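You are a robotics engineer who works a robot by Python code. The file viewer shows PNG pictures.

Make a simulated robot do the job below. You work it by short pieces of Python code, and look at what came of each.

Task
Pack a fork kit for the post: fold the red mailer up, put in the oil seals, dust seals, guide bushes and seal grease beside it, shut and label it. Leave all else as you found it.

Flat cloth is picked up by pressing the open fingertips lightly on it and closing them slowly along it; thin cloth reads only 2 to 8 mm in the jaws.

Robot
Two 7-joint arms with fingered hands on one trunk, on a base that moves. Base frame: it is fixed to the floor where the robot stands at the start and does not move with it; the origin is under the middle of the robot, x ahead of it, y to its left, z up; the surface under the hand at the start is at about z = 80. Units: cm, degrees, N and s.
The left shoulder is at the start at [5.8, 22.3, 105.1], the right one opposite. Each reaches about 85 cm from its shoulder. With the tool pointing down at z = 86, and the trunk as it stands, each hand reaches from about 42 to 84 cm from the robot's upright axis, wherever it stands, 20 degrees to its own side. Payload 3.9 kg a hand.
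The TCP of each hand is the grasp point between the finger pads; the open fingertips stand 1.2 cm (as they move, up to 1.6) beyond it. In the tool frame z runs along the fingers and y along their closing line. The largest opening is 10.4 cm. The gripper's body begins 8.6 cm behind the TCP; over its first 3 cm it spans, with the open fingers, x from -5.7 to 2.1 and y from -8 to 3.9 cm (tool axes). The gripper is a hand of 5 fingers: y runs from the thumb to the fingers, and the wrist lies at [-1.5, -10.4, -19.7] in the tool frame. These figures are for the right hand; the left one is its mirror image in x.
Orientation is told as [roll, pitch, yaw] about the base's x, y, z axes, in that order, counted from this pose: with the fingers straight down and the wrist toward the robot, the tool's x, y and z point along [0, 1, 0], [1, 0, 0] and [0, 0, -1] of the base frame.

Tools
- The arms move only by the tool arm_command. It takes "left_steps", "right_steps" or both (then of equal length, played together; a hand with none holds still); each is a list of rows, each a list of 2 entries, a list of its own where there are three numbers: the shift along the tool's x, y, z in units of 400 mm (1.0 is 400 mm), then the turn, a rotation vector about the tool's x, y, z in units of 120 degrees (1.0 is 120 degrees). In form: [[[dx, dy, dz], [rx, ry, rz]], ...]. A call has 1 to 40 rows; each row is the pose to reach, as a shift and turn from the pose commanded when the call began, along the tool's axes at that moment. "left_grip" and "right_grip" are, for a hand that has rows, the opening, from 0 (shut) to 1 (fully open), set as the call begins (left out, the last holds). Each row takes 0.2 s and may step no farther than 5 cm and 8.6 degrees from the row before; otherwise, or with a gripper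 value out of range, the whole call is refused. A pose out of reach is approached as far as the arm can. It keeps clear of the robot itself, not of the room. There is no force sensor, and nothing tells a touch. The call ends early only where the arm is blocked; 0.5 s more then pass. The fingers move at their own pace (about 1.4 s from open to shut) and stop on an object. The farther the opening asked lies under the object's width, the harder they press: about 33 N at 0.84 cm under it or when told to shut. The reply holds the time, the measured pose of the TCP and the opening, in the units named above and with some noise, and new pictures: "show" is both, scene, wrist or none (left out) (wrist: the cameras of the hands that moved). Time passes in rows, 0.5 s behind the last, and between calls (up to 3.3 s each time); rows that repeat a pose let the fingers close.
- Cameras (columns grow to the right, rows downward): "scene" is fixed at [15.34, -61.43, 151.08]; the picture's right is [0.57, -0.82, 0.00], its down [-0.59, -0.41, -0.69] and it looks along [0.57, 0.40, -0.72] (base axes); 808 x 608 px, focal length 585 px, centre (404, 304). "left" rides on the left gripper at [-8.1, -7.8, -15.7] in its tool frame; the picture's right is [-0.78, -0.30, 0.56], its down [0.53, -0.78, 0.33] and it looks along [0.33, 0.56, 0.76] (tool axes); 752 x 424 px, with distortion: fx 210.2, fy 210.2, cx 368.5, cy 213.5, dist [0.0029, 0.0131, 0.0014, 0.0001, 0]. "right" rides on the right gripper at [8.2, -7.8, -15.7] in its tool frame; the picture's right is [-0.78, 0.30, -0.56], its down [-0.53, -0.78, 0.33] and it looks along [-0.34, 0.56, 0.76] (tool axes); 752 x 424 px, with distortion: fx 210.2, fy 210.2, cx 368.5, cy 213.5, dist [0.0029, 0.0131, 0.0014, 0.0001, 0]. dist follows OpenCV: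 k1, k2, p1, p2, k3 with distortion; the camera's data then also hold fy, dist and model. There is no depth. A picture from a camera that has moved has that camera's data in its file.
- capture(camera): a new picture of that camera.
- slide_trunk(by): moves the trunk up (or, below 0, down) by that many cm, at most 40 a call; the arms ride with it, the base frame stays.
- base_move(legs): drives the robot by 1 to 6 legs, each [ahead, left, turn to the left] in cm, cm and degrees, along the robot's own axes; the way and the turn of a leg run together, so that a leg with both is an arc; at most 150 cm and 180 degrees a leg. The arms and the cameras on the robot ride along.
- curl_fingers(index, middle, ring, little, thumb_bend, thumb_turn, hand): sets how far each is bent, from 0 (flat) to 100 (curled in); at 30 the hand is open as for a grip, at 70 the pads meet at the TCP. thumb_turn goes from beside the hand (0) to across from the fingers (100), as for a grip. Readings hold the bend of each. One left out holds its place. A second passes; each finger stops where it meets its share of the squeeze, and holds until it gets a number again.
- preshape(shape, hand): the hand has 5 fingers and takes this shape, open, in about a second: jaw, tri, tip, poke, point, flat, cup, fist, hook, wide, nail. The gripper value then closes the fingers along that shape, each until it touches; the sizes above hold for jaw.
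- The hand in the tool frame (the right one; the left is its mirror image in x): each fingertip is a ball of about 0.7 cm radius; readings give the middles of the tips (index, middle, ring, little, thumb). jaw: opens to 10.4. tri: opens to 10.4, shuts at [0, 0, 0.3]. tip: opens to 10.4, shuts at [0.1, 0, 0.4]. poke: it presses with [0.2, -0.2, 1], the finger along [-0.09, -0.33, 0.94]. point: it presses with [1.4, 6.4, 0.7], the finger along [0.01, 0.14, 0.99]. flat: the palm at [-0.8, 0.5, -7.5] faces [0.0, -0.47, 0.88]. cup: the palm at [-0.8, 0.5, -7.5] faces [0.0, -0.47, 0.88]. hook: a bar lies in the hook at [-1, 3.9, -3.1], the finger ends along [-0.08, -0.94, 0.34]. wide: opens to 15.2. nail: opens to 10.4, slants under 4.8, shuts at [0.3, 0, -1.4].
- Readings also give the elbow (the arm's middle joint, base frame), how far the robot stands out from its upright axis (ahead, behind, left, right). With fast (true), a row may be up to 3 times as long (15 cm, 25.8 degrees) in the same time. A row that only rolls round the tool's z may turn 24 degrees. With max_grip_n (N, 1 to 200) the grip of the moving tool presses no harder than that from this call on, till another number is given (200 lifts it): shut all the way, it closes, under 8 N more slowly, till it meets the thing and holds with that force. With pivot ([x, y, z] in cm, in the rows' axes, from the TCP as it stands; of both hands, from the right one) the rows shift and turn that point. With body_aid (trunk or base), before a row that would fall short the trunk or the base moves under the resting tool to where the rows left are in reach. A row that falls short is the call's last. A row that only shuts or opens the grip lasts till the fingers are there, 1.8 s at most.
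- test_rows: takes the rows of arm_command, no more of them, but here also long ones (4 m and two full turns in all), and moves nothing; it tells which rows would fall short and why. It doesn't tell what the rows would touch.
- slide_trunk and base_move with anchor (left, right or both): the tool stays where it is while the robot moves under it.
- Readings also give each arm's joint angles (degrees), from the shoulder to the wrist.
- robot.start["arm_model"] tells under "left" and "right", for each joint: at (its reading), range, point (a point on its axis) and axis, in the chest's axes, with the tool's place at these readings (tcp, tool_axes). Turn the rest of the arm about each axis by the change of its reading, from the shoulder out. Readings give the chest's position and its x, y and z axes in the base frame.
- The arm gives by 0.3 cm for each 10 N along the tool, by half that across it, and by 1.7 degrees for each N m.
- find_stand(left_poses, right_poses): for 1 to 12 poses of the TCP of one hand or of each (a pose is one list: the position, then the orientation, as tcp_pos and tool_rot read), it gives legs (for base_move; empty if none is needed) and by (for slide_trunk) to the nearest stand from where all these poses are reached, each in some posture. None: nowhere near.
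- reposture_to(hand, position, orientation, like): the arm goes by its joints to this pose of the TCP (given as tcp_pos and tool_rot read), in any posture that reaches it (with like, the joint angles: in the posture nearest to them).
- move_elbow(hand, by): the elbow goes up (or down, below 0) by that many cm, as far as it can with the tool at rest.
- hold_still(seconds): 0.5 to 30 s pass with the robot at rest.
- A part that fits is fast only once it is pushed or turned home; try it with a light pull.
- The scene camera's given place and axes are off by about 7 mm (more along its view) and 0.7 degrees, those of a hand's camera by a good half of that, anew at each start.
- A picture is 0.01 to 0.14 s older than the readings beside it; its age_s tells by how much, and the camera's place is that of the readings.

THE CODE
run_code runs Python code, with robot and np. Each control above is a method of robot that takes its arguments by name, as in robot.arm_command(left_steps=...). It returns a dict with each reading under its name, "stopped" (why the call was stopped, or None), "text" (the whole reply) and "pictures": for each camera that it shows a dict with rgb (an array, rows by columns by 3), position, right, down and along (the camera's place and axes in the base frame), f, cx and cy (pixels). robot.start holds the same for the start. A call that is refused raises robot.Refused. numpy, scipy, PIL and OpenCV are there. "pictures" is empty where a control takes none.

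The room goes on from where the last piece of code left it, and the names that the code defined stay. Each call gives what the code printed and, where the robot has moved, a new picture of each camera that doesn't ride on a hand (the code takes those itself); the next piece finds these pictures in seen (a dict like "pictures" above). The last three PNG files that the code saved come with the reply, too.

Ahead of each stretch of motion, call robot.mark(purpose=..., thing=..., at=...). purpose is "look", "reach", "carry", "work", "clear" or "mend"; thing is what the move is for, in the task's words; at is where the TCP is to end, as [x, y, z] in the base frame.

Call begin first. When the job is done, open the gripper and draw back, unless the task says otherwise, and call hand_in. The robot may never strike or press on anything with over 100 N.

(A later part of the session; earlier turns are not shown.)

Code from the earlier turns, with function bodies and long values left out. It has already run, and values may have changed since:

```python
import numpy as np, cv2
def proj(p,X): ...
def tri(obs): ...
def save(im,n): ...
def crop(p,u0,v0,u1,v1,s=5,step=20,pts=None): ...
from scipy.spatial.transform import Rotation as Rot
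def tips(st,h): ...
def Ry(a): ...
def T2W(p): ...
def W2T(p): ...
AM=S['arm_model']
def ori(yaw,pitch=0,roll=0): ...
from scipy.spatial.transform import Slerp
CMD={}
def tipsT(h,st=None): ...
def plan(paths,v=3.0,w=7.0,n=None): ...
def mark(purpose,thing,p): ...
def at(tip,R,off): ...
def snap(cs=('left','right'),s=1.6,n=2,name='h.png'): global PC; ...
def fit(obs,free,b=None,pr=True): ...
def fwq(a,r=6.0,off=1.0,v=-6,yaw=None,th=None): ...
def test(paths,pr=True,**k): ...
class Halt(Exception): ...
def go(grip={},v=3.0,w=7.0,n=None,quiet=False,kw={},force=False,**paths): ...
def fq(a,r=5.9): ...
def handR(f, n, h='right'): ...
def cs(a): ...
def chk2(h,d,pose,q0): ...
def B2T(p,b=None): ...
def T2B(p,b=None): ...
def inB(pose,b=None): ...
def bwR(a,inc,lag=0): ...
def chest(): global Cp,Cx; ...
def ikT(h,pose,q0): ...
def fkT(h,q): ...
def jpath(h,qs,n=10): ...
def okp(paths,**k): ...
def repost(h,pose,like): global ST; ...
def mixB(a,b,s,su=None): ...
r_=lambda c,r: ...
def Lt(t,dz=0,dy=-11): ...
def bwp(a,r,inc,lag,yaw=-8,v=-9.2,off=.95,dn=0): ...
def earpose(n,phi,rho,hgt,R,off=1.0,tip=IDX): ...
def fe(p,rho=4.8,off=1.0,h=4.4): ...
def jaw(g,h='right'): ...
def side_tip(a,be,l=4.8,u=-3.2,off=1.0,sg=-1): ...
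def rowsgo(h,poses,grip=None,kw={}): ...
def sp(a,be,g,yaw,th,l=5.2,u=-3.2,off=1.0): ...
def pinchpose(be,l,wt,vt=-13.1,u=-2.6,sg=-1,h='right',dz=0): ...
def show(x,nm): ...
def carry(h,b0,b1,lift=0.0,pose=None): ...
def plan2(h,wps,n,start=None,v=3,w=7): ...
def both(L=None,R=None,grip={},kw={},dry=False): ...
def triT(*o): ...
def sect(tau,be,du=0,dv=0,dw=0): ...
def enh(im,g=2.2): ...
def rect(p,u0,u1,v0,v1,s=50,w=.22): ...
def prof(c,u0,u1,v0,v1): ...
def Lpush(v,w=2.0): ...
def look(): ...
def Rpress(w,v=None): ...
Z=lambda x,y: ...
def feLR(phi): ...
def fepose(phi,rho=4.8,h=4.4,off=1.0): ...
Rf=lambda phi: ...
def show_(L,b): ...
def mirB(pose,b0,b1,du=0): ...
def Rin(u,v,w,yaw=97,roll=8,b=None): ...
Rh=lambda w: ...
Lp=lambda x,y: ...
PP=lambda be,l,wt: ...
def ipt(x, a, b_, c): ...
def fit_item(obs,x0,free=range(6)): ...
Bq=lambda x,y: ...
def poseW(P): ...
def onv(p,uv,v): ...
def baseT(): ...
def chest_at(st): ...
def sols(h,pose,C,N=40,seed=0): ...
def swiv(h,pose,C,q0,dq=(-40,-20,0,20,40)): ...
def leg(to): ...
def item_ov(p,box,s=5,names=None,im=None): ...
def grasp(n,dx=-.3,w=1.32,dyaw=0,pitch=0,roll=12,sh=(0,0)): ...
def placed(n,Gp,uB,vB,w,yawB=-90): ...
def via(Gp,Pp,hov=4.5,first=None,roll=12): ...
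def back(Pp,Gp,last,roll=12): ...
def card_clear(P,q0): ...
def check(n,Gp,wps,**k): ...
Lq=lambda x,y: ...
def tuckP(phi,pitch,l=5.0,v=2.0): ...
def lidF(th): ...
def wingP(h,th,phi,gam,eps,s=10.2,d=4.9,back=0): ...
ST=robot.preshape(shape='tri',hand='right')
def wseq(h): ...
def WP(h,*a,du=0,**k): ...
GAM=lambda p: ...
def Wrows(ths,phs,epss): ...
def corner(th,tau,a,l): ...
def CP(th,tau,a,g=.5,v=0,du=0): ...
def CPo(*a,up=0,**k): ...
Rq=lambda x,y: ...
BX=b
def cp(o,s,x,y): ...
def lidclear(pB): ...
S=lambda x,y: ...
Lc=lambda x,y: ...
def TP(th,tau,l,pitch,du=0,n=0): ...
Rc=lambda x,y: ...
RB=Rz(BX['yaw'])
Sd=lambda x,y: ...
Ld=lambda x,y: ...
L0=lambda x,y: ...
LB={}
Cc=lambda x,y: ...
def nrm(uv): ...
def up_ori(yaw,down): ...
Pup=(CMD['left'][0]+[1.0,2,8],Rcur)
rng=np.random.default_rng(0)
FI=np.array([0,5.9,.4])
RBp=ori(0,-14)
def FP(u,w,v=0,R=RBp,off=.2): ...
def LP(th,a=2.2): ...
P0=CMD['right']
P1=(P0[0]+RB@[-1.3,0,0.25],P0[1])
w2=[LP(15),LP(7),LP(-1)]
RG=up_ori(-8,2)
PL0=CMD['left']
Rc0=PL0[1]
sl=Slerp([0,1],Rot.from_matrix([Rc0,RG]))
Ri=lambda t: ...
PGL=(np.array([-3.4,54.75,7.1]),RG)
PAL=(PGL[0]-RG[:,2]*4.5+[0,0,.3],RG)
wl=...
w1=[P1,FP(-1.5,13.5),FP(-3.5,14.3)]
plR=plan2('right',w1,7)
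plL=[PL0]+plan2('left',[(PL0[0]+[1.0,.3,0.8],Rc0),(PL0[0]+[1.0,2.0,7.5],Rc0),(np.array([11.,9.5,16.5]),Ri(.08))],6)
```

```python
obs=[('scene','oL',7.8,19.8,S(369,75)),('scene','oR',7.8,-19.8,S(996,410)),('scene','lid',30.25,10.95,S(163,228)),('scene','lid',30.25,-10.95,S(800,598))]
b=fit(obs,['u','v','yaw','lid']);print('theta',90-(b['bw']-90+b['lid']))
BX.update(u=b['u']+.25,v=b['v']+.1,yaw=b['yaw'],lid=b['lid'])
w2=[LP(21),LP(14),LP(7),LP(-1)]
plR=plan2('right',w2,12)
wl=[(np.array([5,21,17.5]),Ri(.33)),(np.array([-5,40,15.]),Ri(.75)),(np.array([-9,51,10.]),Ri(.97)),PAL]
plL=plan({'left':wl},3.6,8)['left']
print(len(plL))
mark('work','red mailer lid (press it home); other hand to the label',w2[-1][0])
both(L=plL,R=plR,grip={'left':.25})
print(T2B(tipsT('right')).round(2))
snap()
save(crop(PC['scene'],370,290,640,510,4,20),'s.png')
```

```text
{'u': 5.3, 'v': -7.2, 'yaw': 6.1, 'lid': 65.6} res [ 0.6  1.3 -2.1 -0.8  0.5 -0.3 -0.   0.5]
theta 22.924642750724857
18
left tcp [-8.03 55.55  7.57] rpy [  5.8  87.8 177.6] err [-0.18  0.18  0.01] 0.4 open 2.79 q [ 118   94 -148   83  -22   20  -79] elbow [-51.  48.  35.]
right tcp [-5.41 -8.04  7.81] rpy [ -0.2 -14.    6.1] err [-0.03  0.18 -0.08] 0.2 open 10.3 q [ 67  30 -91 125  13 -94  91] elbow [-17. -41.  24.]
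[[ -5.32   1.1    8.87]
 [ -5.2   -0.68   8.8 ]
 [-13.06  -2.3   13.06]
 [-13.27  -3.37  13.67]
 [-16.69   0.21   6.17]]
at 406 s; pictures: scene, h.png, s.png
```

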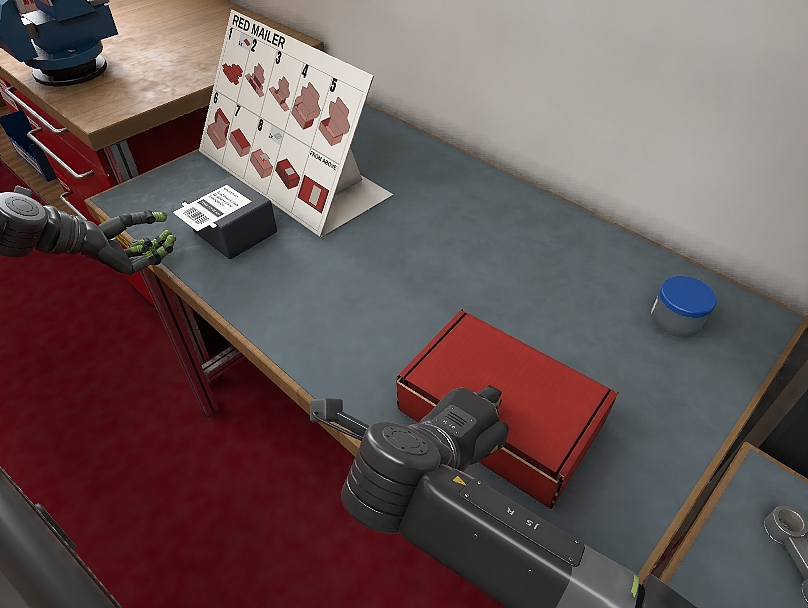

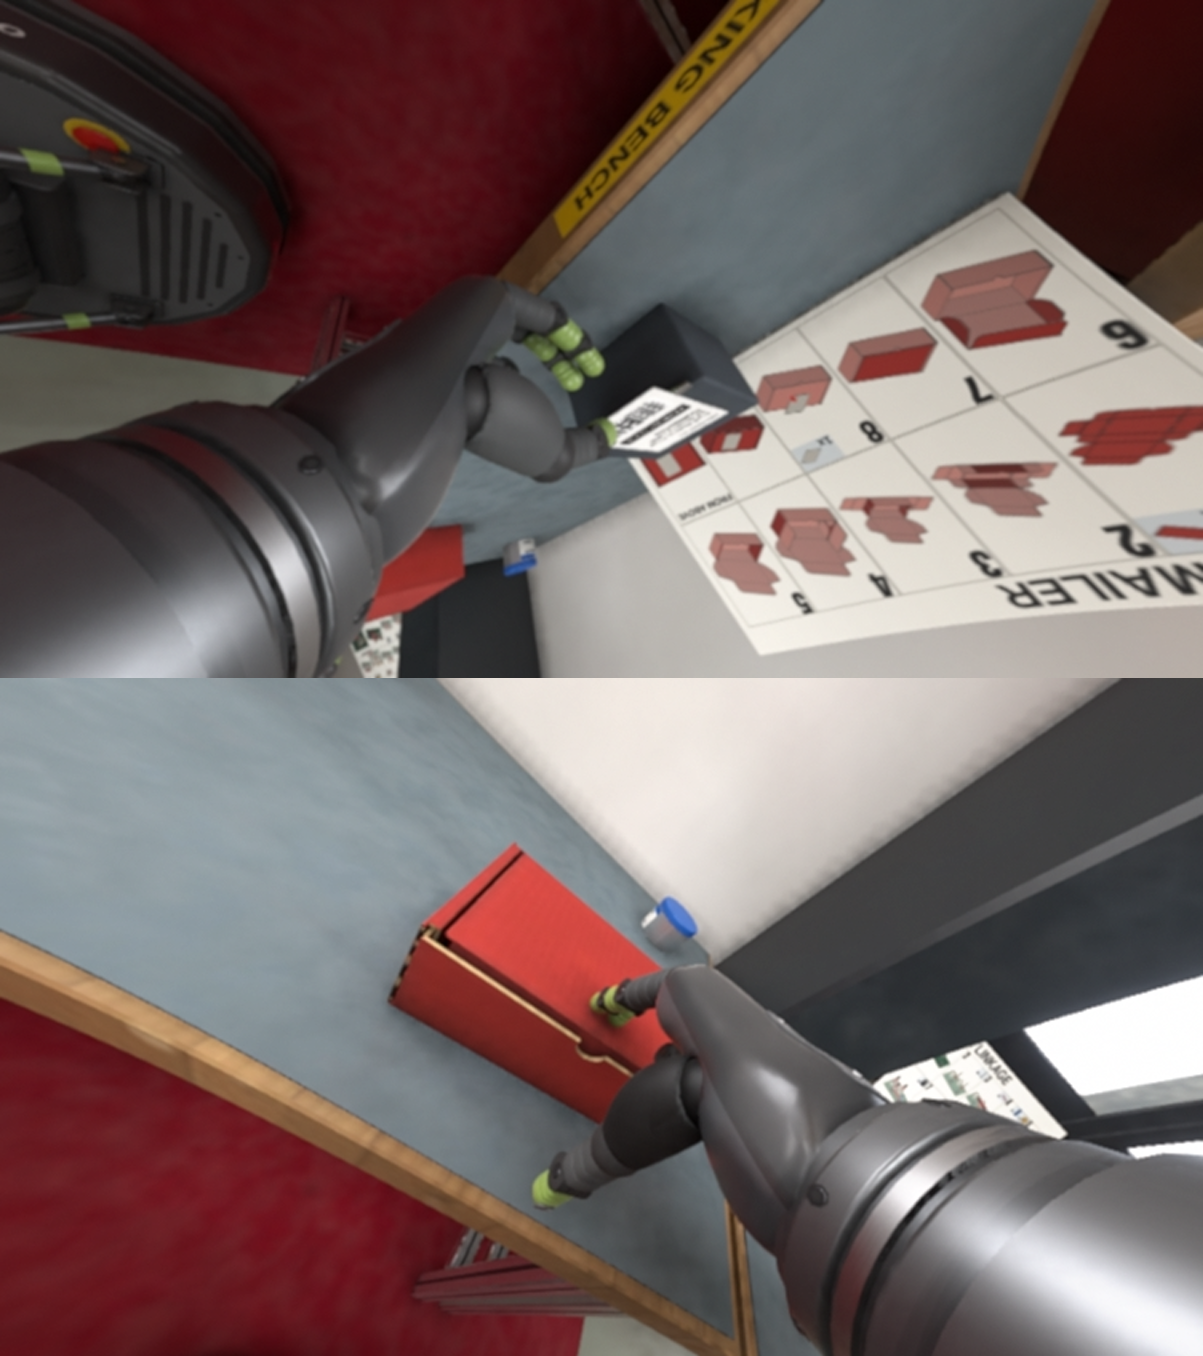

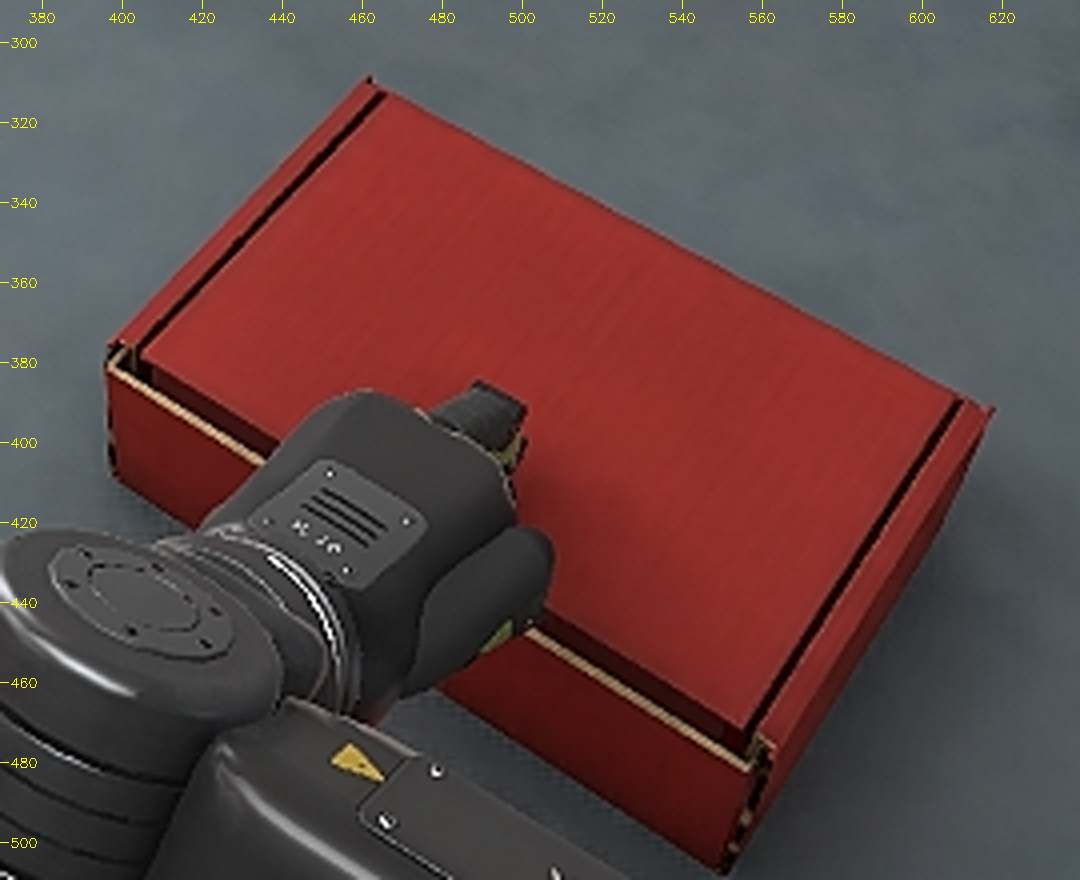

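```python
snap((),n=4)
obs=[('scene','oL',7.8,19.8,S(369,75)),('scene','oR',7.8,-19.8,S(996,410)),('scene','lid',30.35,10.95,S(140,357)),('scene','lid',30.35,-10.95,S(745,730)),('scene','oL',-7.85,19.85,S(107,347)),('scene','oR',-7.85,-19.85,S(773,748)),('scene','fw',-15.42,11.78,S(110,364)),('scene','fw',-15.42,-11.78,S(750,770)),('scene','base',-7.8,11.9,S(113,475)),('scene','base',-7.8,-11.9,S(725,876))]
b=fit(obs,['u','v','yaw','lid','fw']);print('theta',90-(b['bw']-90+b['lid']))
PCpre=PC
save(crop(PC['left'],330,180,490,310,7,10),'l.png')
save(crop(PC['left'],395,195,610,330,5,20)[::-1,::-1].copy(),'c.png')
save(crop(PC['scene'],110,170,290,280,6,10),'s.png')
print(tipsT('left').round(2))
```

```text
{'u': 5.6, 'v': -7.1, 'yaw': 6.1, 'lid': 88.7, 'fw': 84.3} res [ 1.3  0.2 -1.5 -2.2  1.1  0.2 -0.5 -0.4  1.6  0.2 -1.   1.9 -0.8  0.1  0.8 -0.1  1.   1.7 -1.5 -0.5]
theta -0.15221826622310175
[[ -7.57  56.41   5.5 ]
 [ -7.79  54.56   5.58]
 [-13.83  53.86   8.53]
 [-14.62  52.91   8.63]
 [ -7.64  55.51   9.62]]
at 406 s; pictures: l.png, c.png, s.png
```

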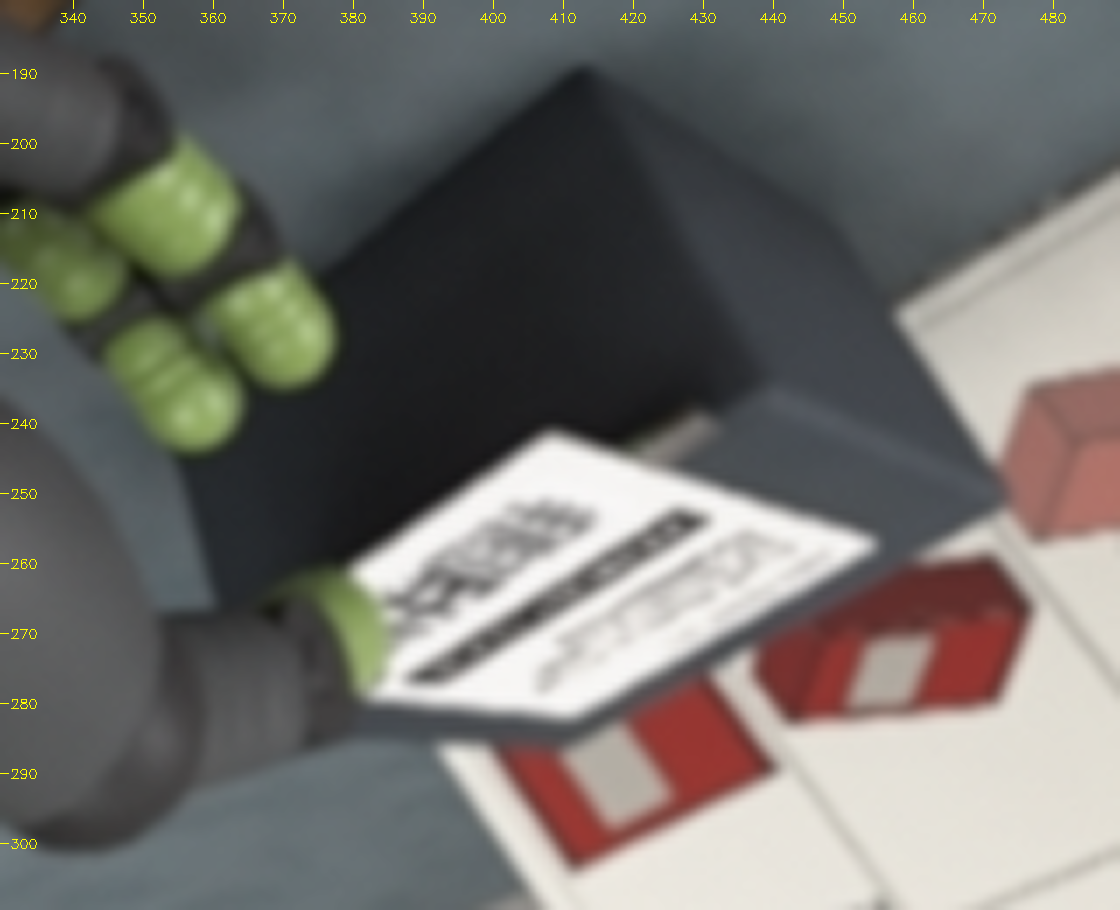

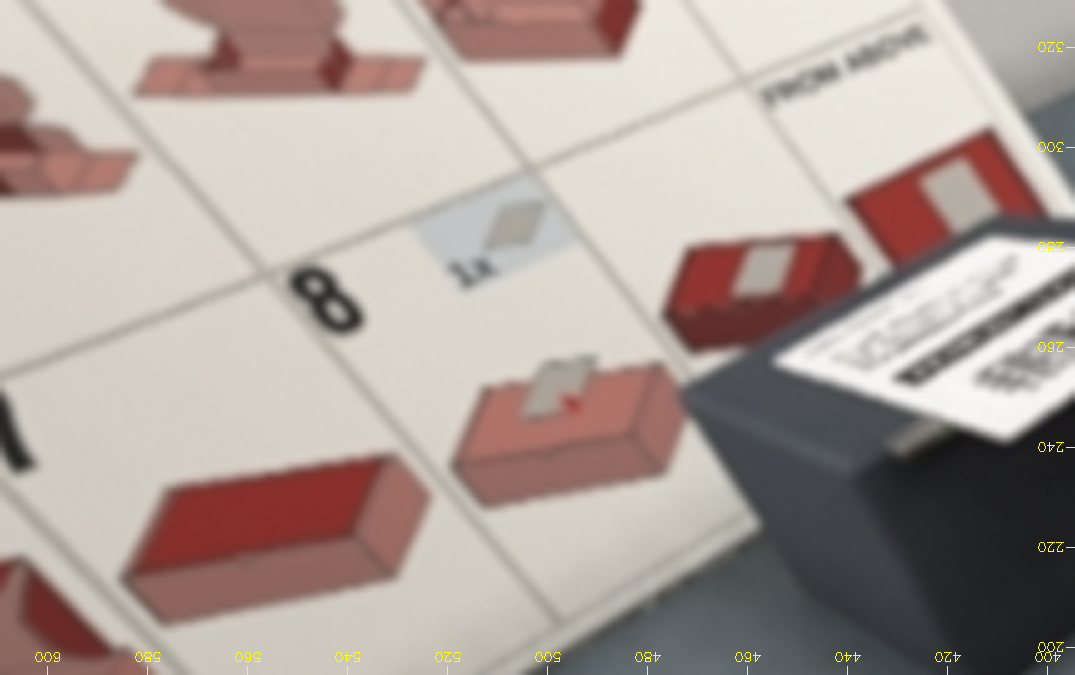

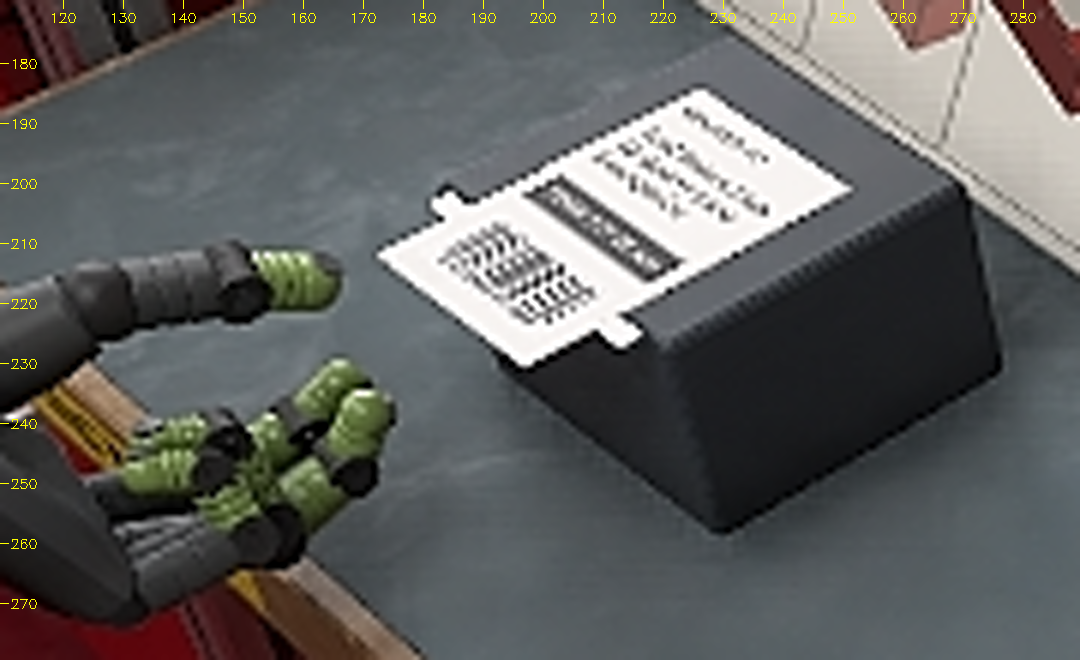

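```python
BX.update(u=5.65,v=-7.1,yaw=6.1,lid=89,fw=84.5,tuck=90)
L1=lambda x,y:cp((330,180),7,x,y);S1=lambda x,y:cp((110,170),6,x,y)
for k,o in {'FL':(S1(375,256),L1(553,429)),'BL':(S1(699,87),L1(882,545)),'BR':(S1(854,189),L1(572,720)),'idx':(S1(338,386),L1(285,337)),'mid':(S1(367,414),L1(191,402)),'th':(S1(312,282),L1(330,635))}.items():
    X,r=tri([(PC['scene'],*o[0]),(PC['left'],*o[1])]);print(k,W2T(X).round(2),r)
for k in ('FL','BL','BR'):
    print(k,proj(PC['left'],T2W(LB[k])).round(1))
print([np.round(L1(*x),1) for x in ((553,429),(882,545),(572,720))])
T_=tipsT('left');print(proj(PC['left'],T2W(T_[[0,1,4]])).round(1),[np.round(L1(*x),1) for x in ((285,337),(191,402),(330,635))])
print(proj(PC['scene'],T2W(T_[[0,1,4]])).round(1),[np.round(S1(*x),1) for x in ((338,386),(367,414),(312,282))])
```

```text
FL [-4.54 58.25  7.51] [array([ 0.1, -1.5]), array([-2.3, -1.5])]
BL [ 6.82 58.33  7.66] [array([-0.1, -1.2]), array([-1.6, -1. ])]
BR [ 7.02 50.57  7.63] [array([-0. , -1.4]), array([-1.4, -1. ])]
idx [-7.45 56.39  5.46] [array([ 0.5, -1.9]), array([-2.9, -1.9])]
mid [-7.58 54.6   5.47] [array([ 0.5, -1.7]), array([-2.5, -1.6])]
th [-7.44 55.62  9.59] [array([ 0.2, -1.6]), array([-2.6, -1.9])]
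FL [408.5 234. ]
BL [456.5 250.7]
BR [410.7 277.9]
[array([408.5, 240.8]), array([455.5, 257.4]), array([411.2, 282.4])]
[[366.7 225.7]
 [352.8 236. ]
 [371.7 268.9]] [array([370.2, 227.6]), array([356.8, 236.9]), array([376.6, 270.2])]
[[165.6 232.1]
 [170.1 237. ]
 [160.9 215.5]] [array([165.8, 233.8]), array([170.7, 238.5]), array([161.5, 216.5])]
at 406 s; pictures: none, as the robot has not moved
```

```python
PGL=(np.array([-3.33,54.3,7.38]),RG)
RRp=ori(85,0)
PRw=inB((np.array([3.0,-7.0,14.0]),RRp))
PR0=CMD['right']
slr=Slerp([0,1],Rot.from_matrix([PR0[1],PRw[1]]))
wr=[(PR0[0]+[0,0,3.0],PR0[1]),(PR0[0]*.5+PRw[0]*.5+[0,-1,3.5],slr([.45])[0].as_matrix()),PRw]
plR=plan({'right':wr},3.2,8)['right']
plL=plan2('left',[(PGL[0]-RG[:,2]*2.2,RG),PGL],8)
print(len(plR))
for P in plR: print(T2B(P[0]+P[1]@[0,-6,.2]).round(1),T2B(P[0]+P[1]@FI).round(1))
both(L=plL,R=plR,dry=True)
```

```text
13
[-16.9   0.1   7.9] [-5.3  0.  10.6]
[-16.7  -0.5  10.1] [-5.1  0.4 12.7]
[-15.6  -2.1  11.3] [-4.2  0.4 13.7]
[-13.8  -4.   12.3] [-2.8  0.  14.4]
[-11.7  -5.9  13. ] [-1.2 -0.4 14.8]
[-9.6 -7.6 13.4] [ 0.1 -0.8 14.9]
[-7.8 -8.8 13.5] [ 0.9 -0.8 14.8]
[-6.  -9.9 13.7] [ 1.6 -0.8 14.6]
[ -4.1 -10.9  13.8] [ 2.2 -0.8 14.5]
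[ -2.3 -11.7  13.8] [ 2.6 -0.9 14.3]
[ -0.4 -12.4  13.9] [ 3. -1. 14.]
[  1.5 -12.8  13.8] [ 3.4 -1.1 13.8]
[  2.5 -13.   13.8] [ 3.5 -1.1 13.6]
13 rows ok
at 406 s; pictures: scene
```

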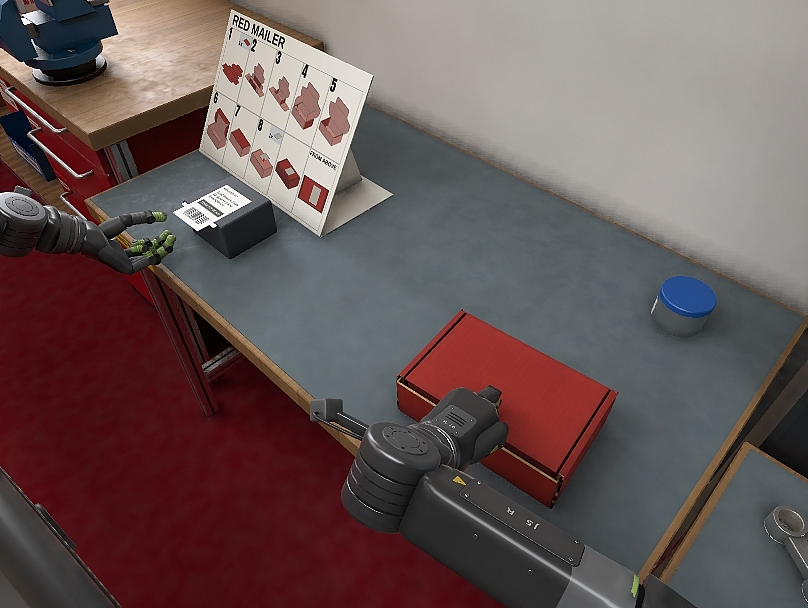

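```python
mark('reach','label',PGL[0])
both(L=plL,R=plR,grip={'right':.08})
print(tipsT('left').round(2));print(T2B(tipsT('right')).round(2))
snap(n=3)
save(np.hstack([crop(PC['scene'],140,170,290,280,5,10)[:550,:750],crop(PC['left'],330,180,490,290,5,10)[:550]]),'l.png')
save(crop(PC['scene'],370,290,640,510,4,20),'s.png')
```

```text
left tcp [-3.26 54.52  7.18] rpy [  7.   87.8 178.9] err [ 0.07  0.22 -0.2 ] 0.3 open 2.79 q [ 104   84 -139   80   -8   17  -86] elbow [-46.  48.  36.]
right tcp [  9.52 -13.62  13.72] rpy [-0.2  0.1 91.2] err [ 0.14  0.12 -0.28] 0.2 open 0.83 q [ 85  30 -80  63 112 -71 -58] elbow [-14. -41.  33.]
[[-2.8  55.38  5.11]
 [-3.01 53.53  5.19]
 [-9.05 52.83  8.14]
 [-9.84 51.87  8.24]
 [-2.86 54.49  9.23]]
[[ 2.42 -5.74 13.44]
 [ 4.11 -5.85 13.32]
 [ 5.59 -7.78 19.27]
 [ 6.64 -7.95 19.95]
 [ 3.17 -7.95 13.4 ]]
at 410 s; pictures: scene, h.png, l.png, s.png
```

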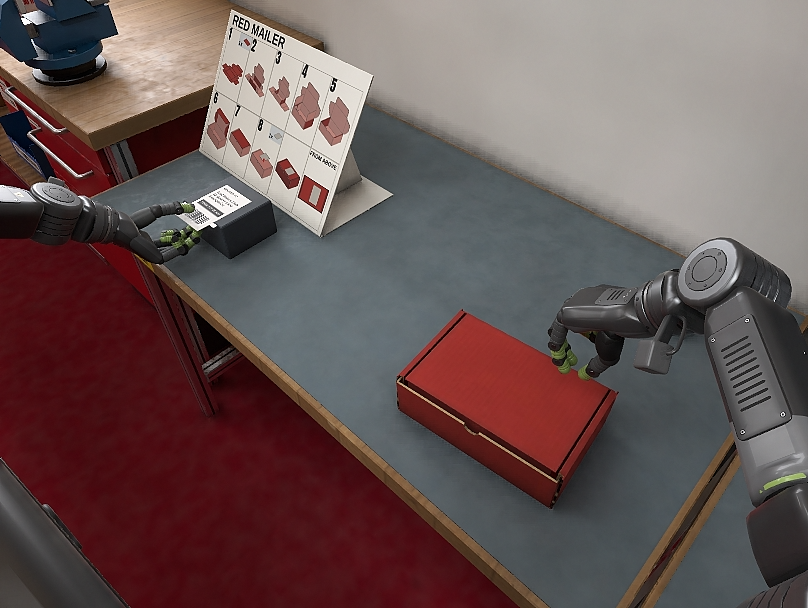

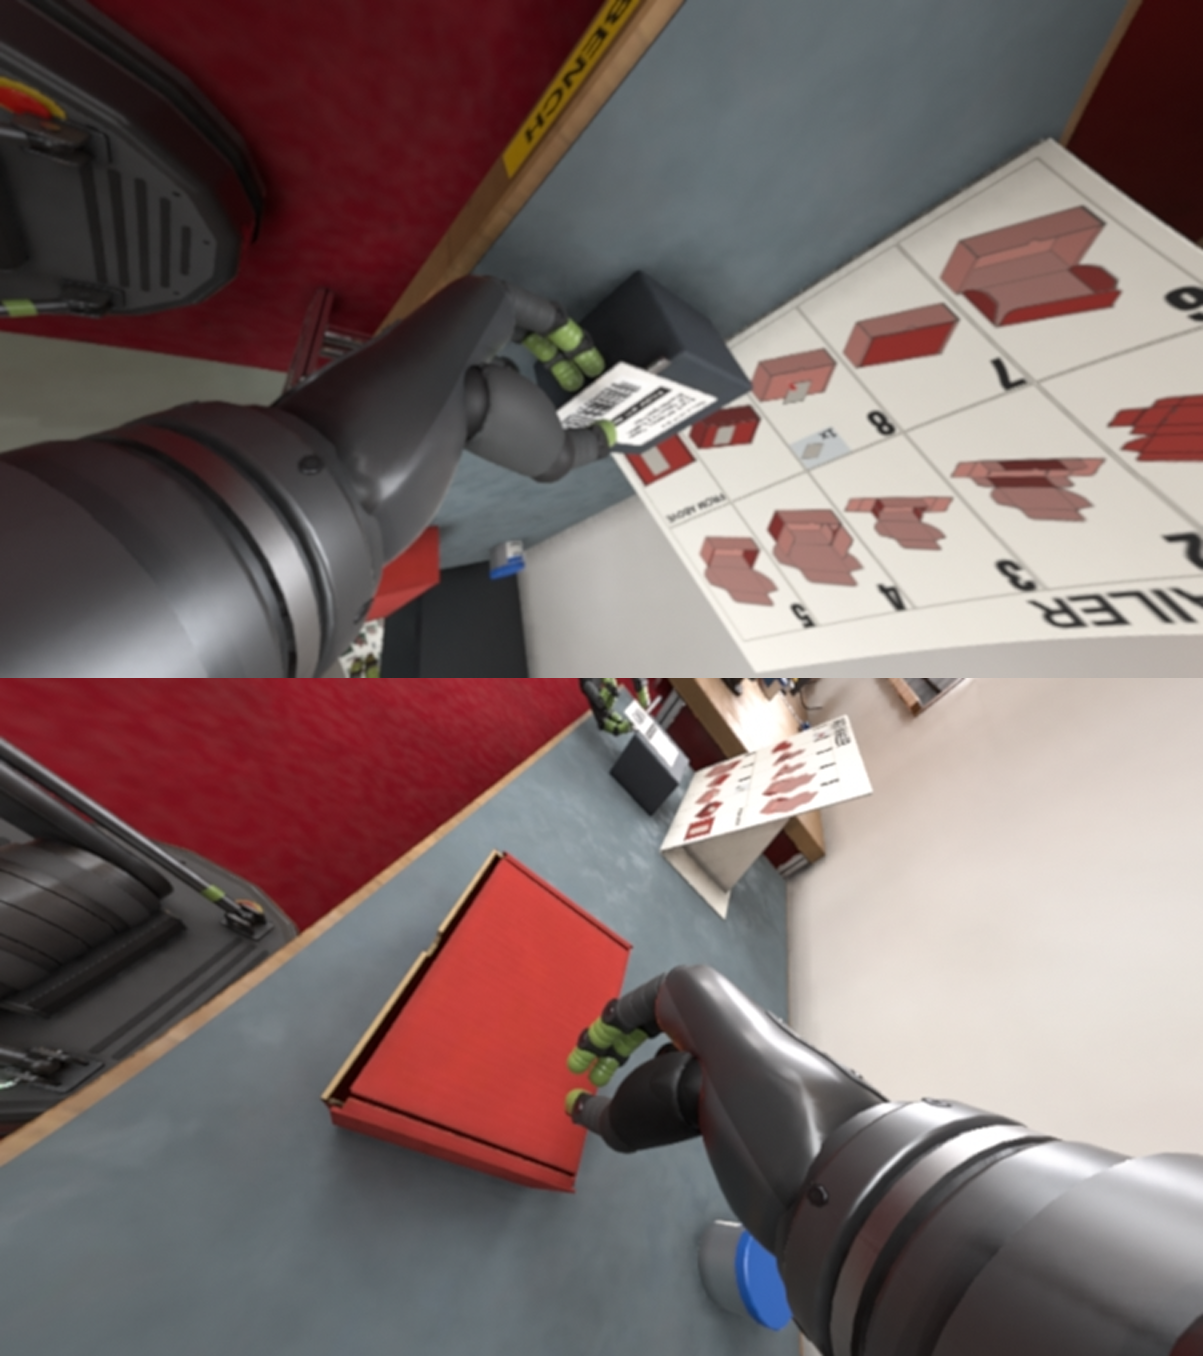

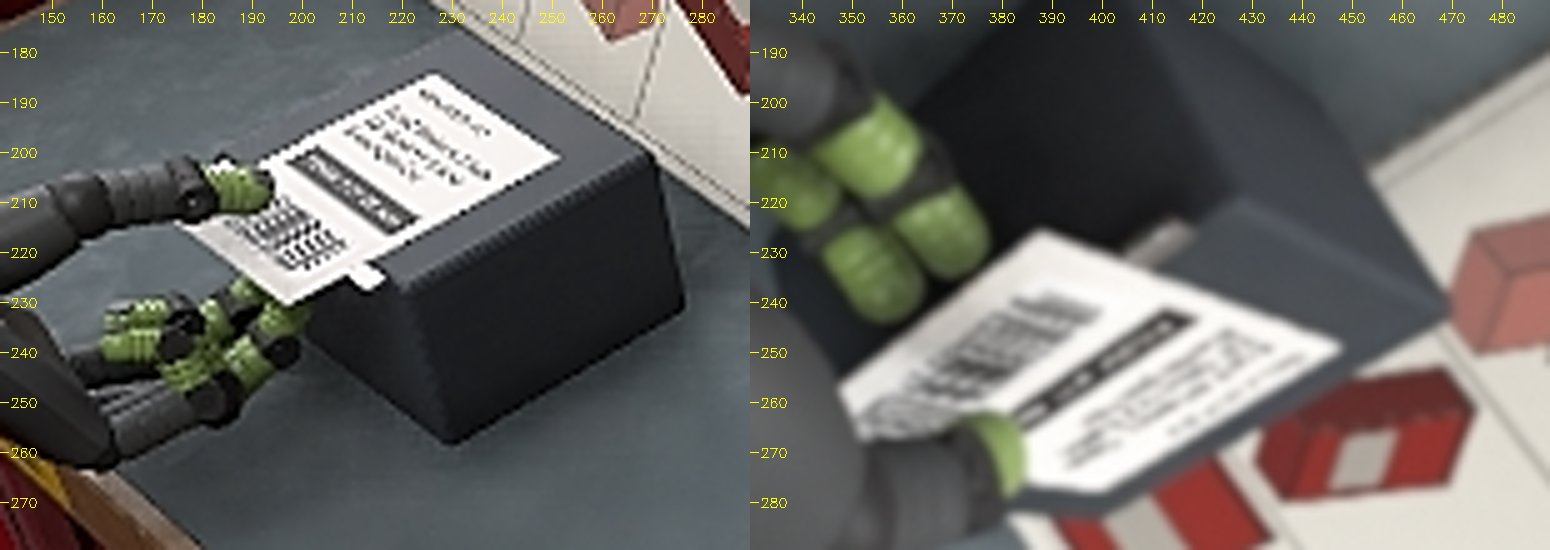

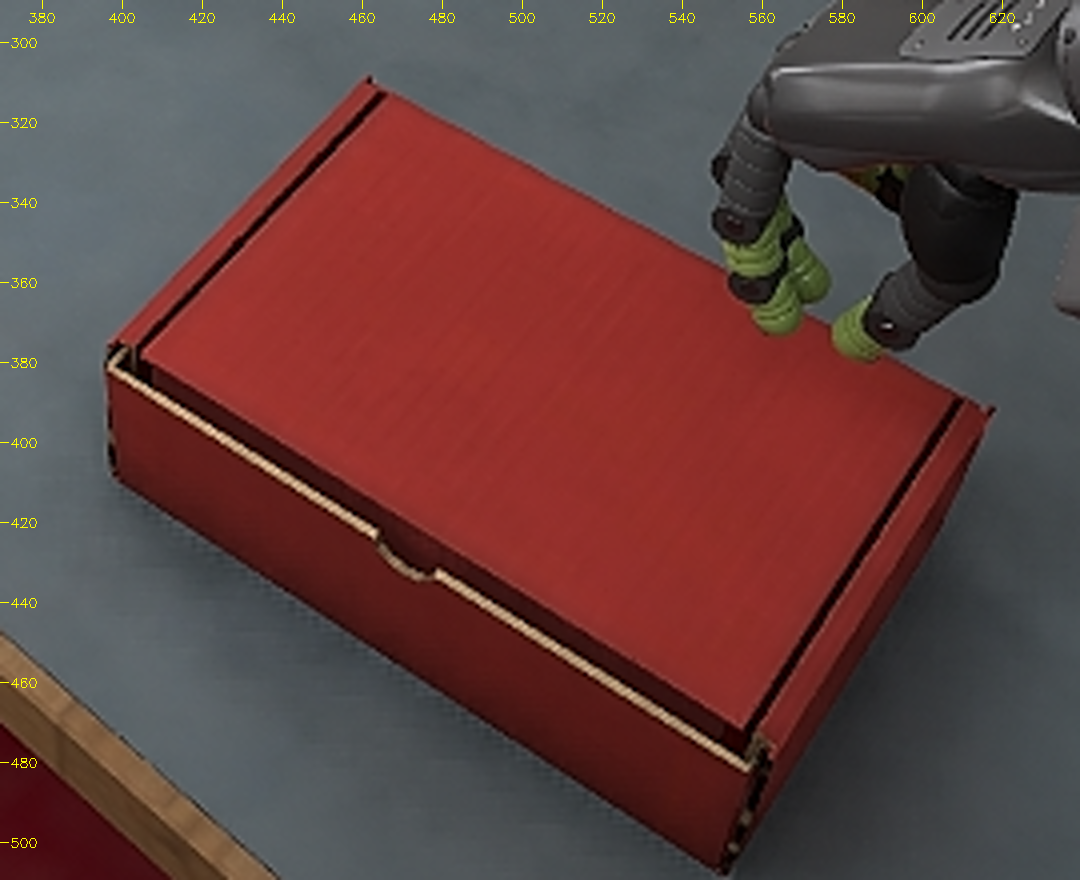

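```python
PG2=(PGL[0]+[-.22,0,.15],RG)
mark('reach','label',PG2[0])
both(L=[PG2]*4,grip={'left':0.0},kw={'max_grip_n':15})
print(tipsT('left').round(2))
snap((),n=3)
save(np.hstack([crop(PC['scene'],140,170,290,280,5,10)[:550,:750],crop(PC['left'],330,180,490,290,5,10)[:550]]),'l.png')
```

```text
left tcp [-3.49 54.47  7.42] rpy [  7.   87.8 178.9] err [ 0.06  0.17 -0.11] 0.3 open 0.4 q [ 106   85 -139   81  -10   17  -84] elbow [-47.  48.  36.]
[[ -2.99  55.34   6.56]
 [ -3.19  53.49   6.93]
 [ -9.29  52.77   8.38]
 [-10.08  51.81   8.48]
 [ -3.18  54.47   8.54]]
at 411 s; pictures: scene, l.png
```

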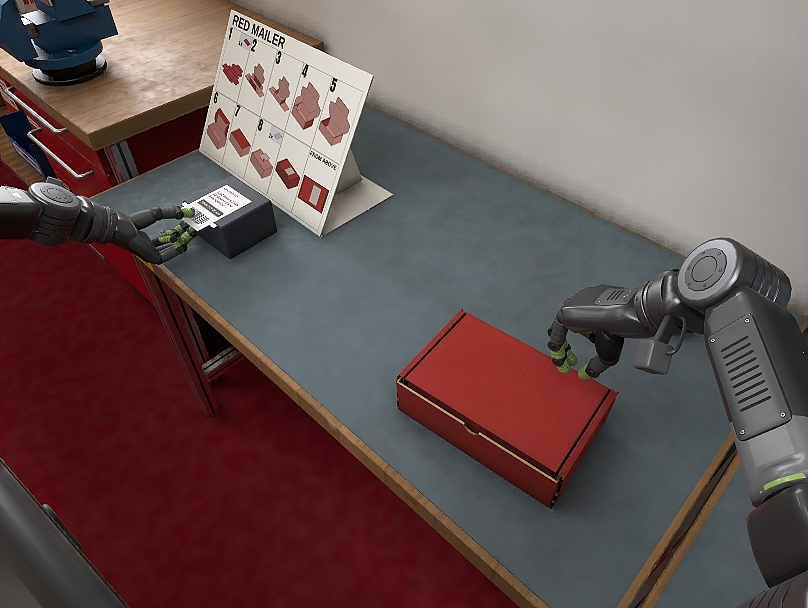

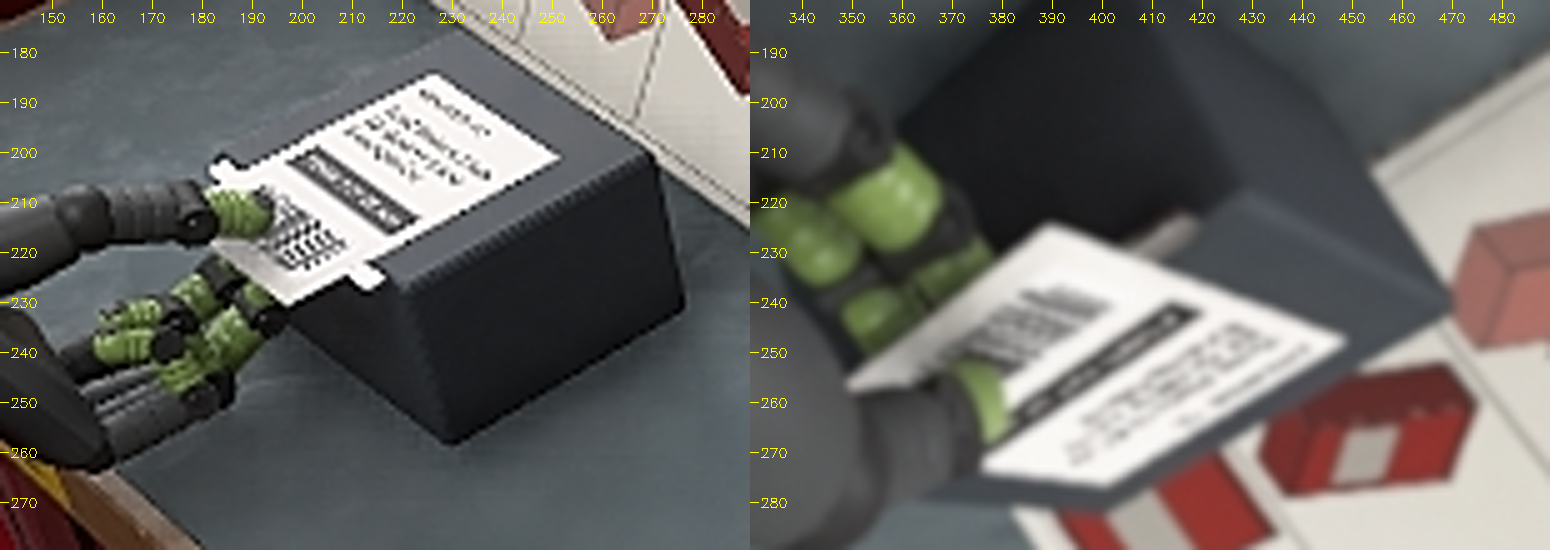

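```python
r=robot.capture(camera='left')
print(r['text'][:1500])
print(W2T(tips(r,'left')).round(2))
```

```text
taken
Traceback (most recent call last):
  File "code230", line 4, in <module>
    print(W2T(tips(r,'left')).round(2))
              ~~~~^^^^^^^^^^
  File "code5", line 20, in tips
    def tips(st,h): return np.array(st[h+'_tcp_pos'])+np.array(st[h+'_fingertips'])@rpy2R(st[h+'_tool_rot']).T
                                    ~~^^^^^^^^^^^^^^
KeyError: 'left_tcp_pos'
at 411 s; pictures: none, as the robot has not moved
```

```python
snap((),n=3)
print([k for k in ST.keys()])
print(ST['text'][:1800])
save(np.hstack([crop(PC['scene'],150,190,230,260,9,10)[:630],crop(PC['left'],330,200,420,290,7,10)[:630]]),'l.png')
save(crop(PC['right'],350,0,450,90,8,10),'r.png')
```

```text
['stopped', 'text', 'clock', 'left_tcp_pos', 'left_tool_rot', 'left_opening', 'left_shape', 'left_bend', 'left_fingertips', 'left_joint angles', 'left_elbow', 'right_tcp_pos', 'right_tool_rot', 'right_opening', 'right_shape', 'right_bend', 'right_fingertips', 'right_joint angles', 'right_elbow', "left joints allow a turn about the tool's z of", 'trunk travel left (down, up)', 'robot x, y, heading', 'stands out', 'chest position', 'chest axes', 'pictures']
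clock: 411.2
left_tcp_pos: [60.87, 15.77, 87.4]
left_tool_rot: [7.0, 87.8, 169.8]
left_opening: 0.4
left_shape: tri
left_bend: [69.0, 70.0, 95.0, 96.0, 66.0, 100.0]
left_fingertips: [[-0.94, 0.84, 0.41], [0.92, 0.48, 0.46], [2.5, -0.74, -5.53], [3.56, -0.81, -6.18], [-0.04, -1.13, 0.27]]
left_joint angles: [105.7, 85.1, -139.3, 80.6, -9.9, 16.9, -84.4]
left_elbow: [17.27, 16.32, 115.77]
right_tcp_pos: [62.94, -53.51, 93.69]
right_tool_rot: [-0.2, 0.1, 82.1]
right_opening: 0.83
right_shape: tri
right_bend: [68.0, 67.0, 95.0, 96.0, 68.0, 100.0]
right_fingertips: [[0.83, 1.09, 0.28], [-0.86, 1.13, 0.4], [-2.52, -0.68, -5.54], [-3.58, -0.76, -6.22], [-0.1, -1.05, 0.32]]
right_joint angles: [84.6, 29.9, -80.2, 63.5, 111.8, -70.6, -58.3]
right_elbow: [35.43, -76.78, 112.58]
left joints allow a turn about the tool's z of: [170.0, -70.0]
trunk travel left (down, up): [-28.3, 10.9]
robot x, y, heading: [6.5, -37.59, -4.0]
stands out: [63.7, 37.9, 65.3, 43.9]
chest position: [5.04, -37.38, 116.78]
chest axes: [[0.9962, -0.0726, -0.0481], [0.0726, 0.9974, -0.0016], [0.0481, -0.0019, 0.9988]]
at 411 s; pictures: l.png, r.png
```

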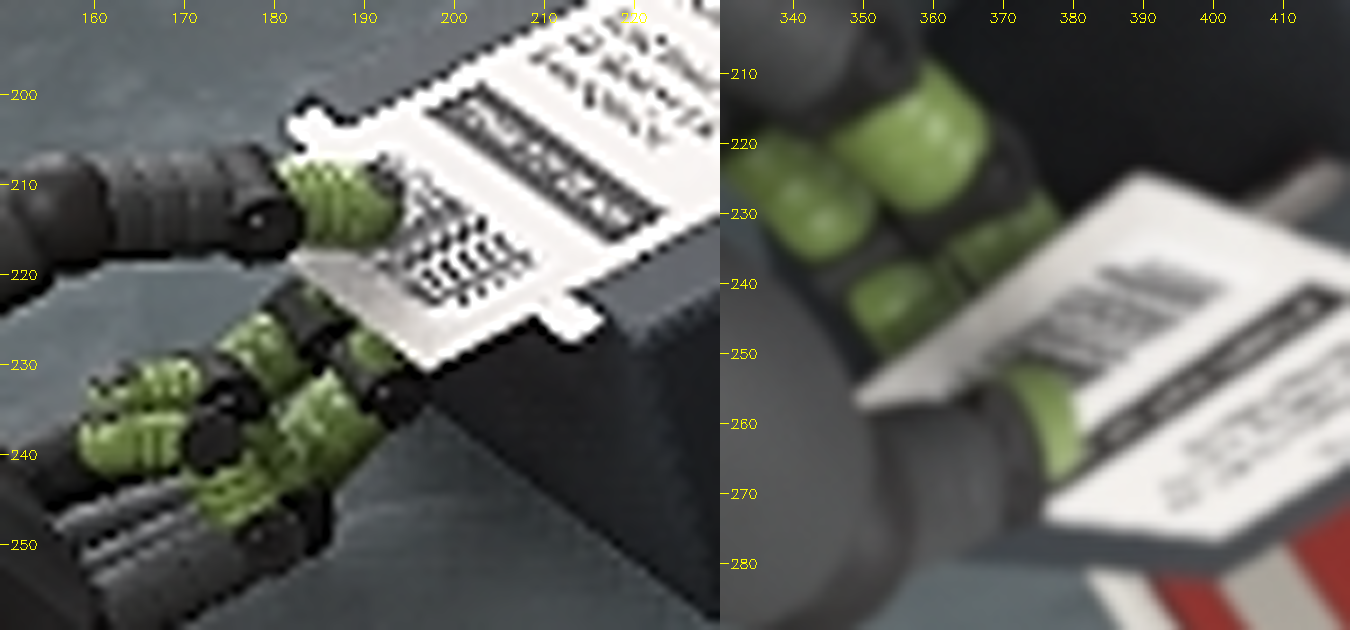

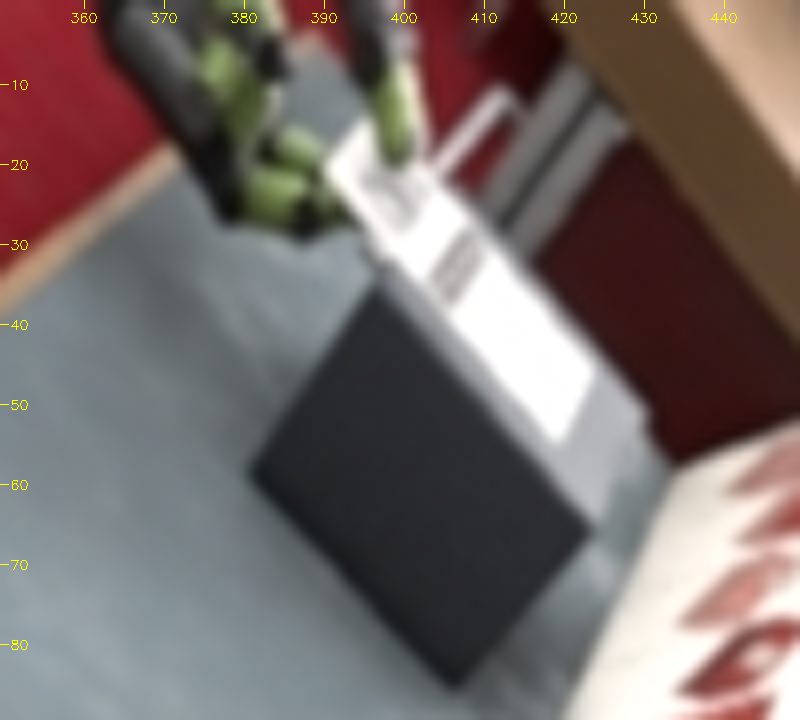

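```python
PK=(PG2[0]+[-1.3,0,1.6],Ry(7)@RG)
mark('carry','label (peel it off the dispenser)',PK[0])
both(L=plan2('left',[(PG2[0]+[-.6,0,.5],Ry(2.5)@RG),PK],7))
print(tipsT('left').round(2),ST['left_fingertips'])
snap((),n=3)
save(np.hstack([crop(PC['scene'],140,170,290,280,5,10)[:550,:750],crop(PC['left'],330,180,490,290,5,10)[:550]]),'l.png')
```

```text
left tcp [-4.8  54.55  9.01] rpy [  7.9  80.8 179.9] err [ 0.05  0.25 -0.12] 0.3 open 0.0 q [ 122   90 -146   84  -52   26  -46] elbow [-49.  48.  36.]
[[ -4.34  55.3    8.63]
 [ -4.64  53.52   8.7 ]
 [-11.46  52.98  10.58]
 [-12.18  51.89  10.85]
 [ -4.51  54.53   9.8 ]] [[-0.81, 0.3, 0.41], [0.99, 0.28, 0.35], [2.5, -0.49, -6.54], [3.69, -0.64, -7.13], [0.0, -0.83, 0.16]]
at 413 s; pictures: scene, l.png
```

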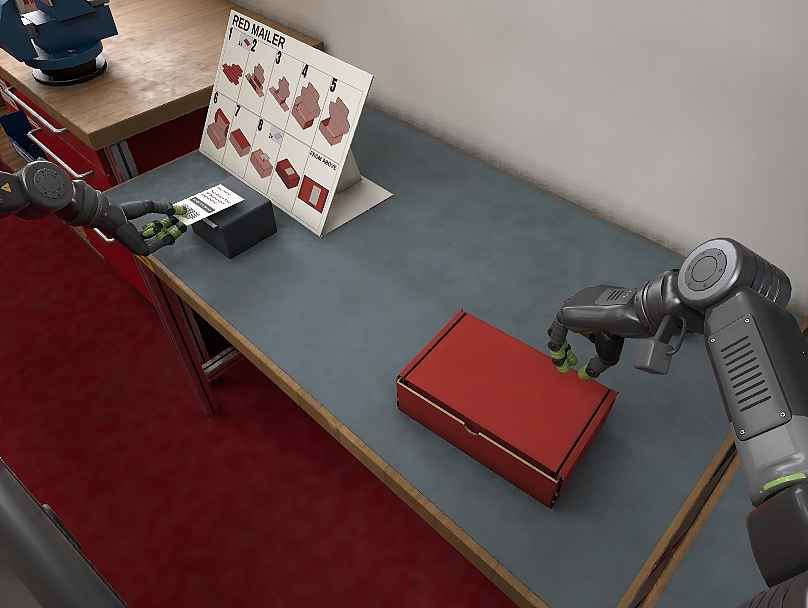

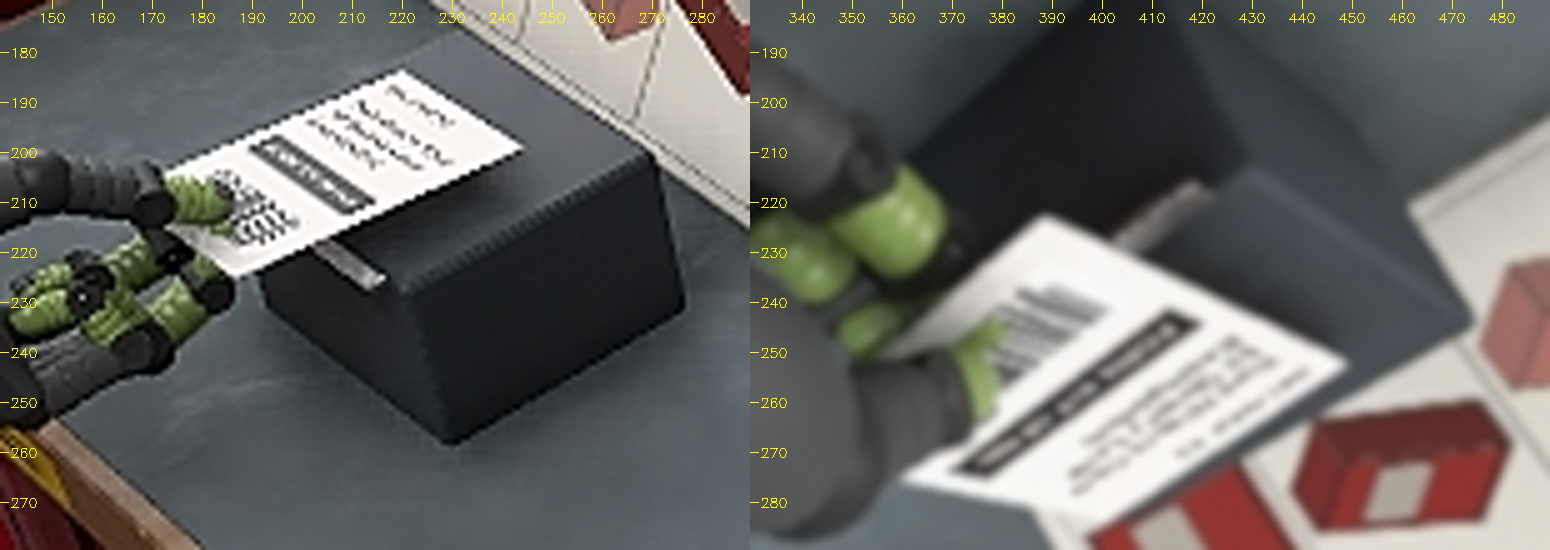

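```python
save(crop(PC['scene'],160,175,260,235,10,10),'s.png')
save(crop(PC['left'],345,212,460,292,9,10),'l.png')
```

```text
at 413 s; pictures: s.png, l.png
```

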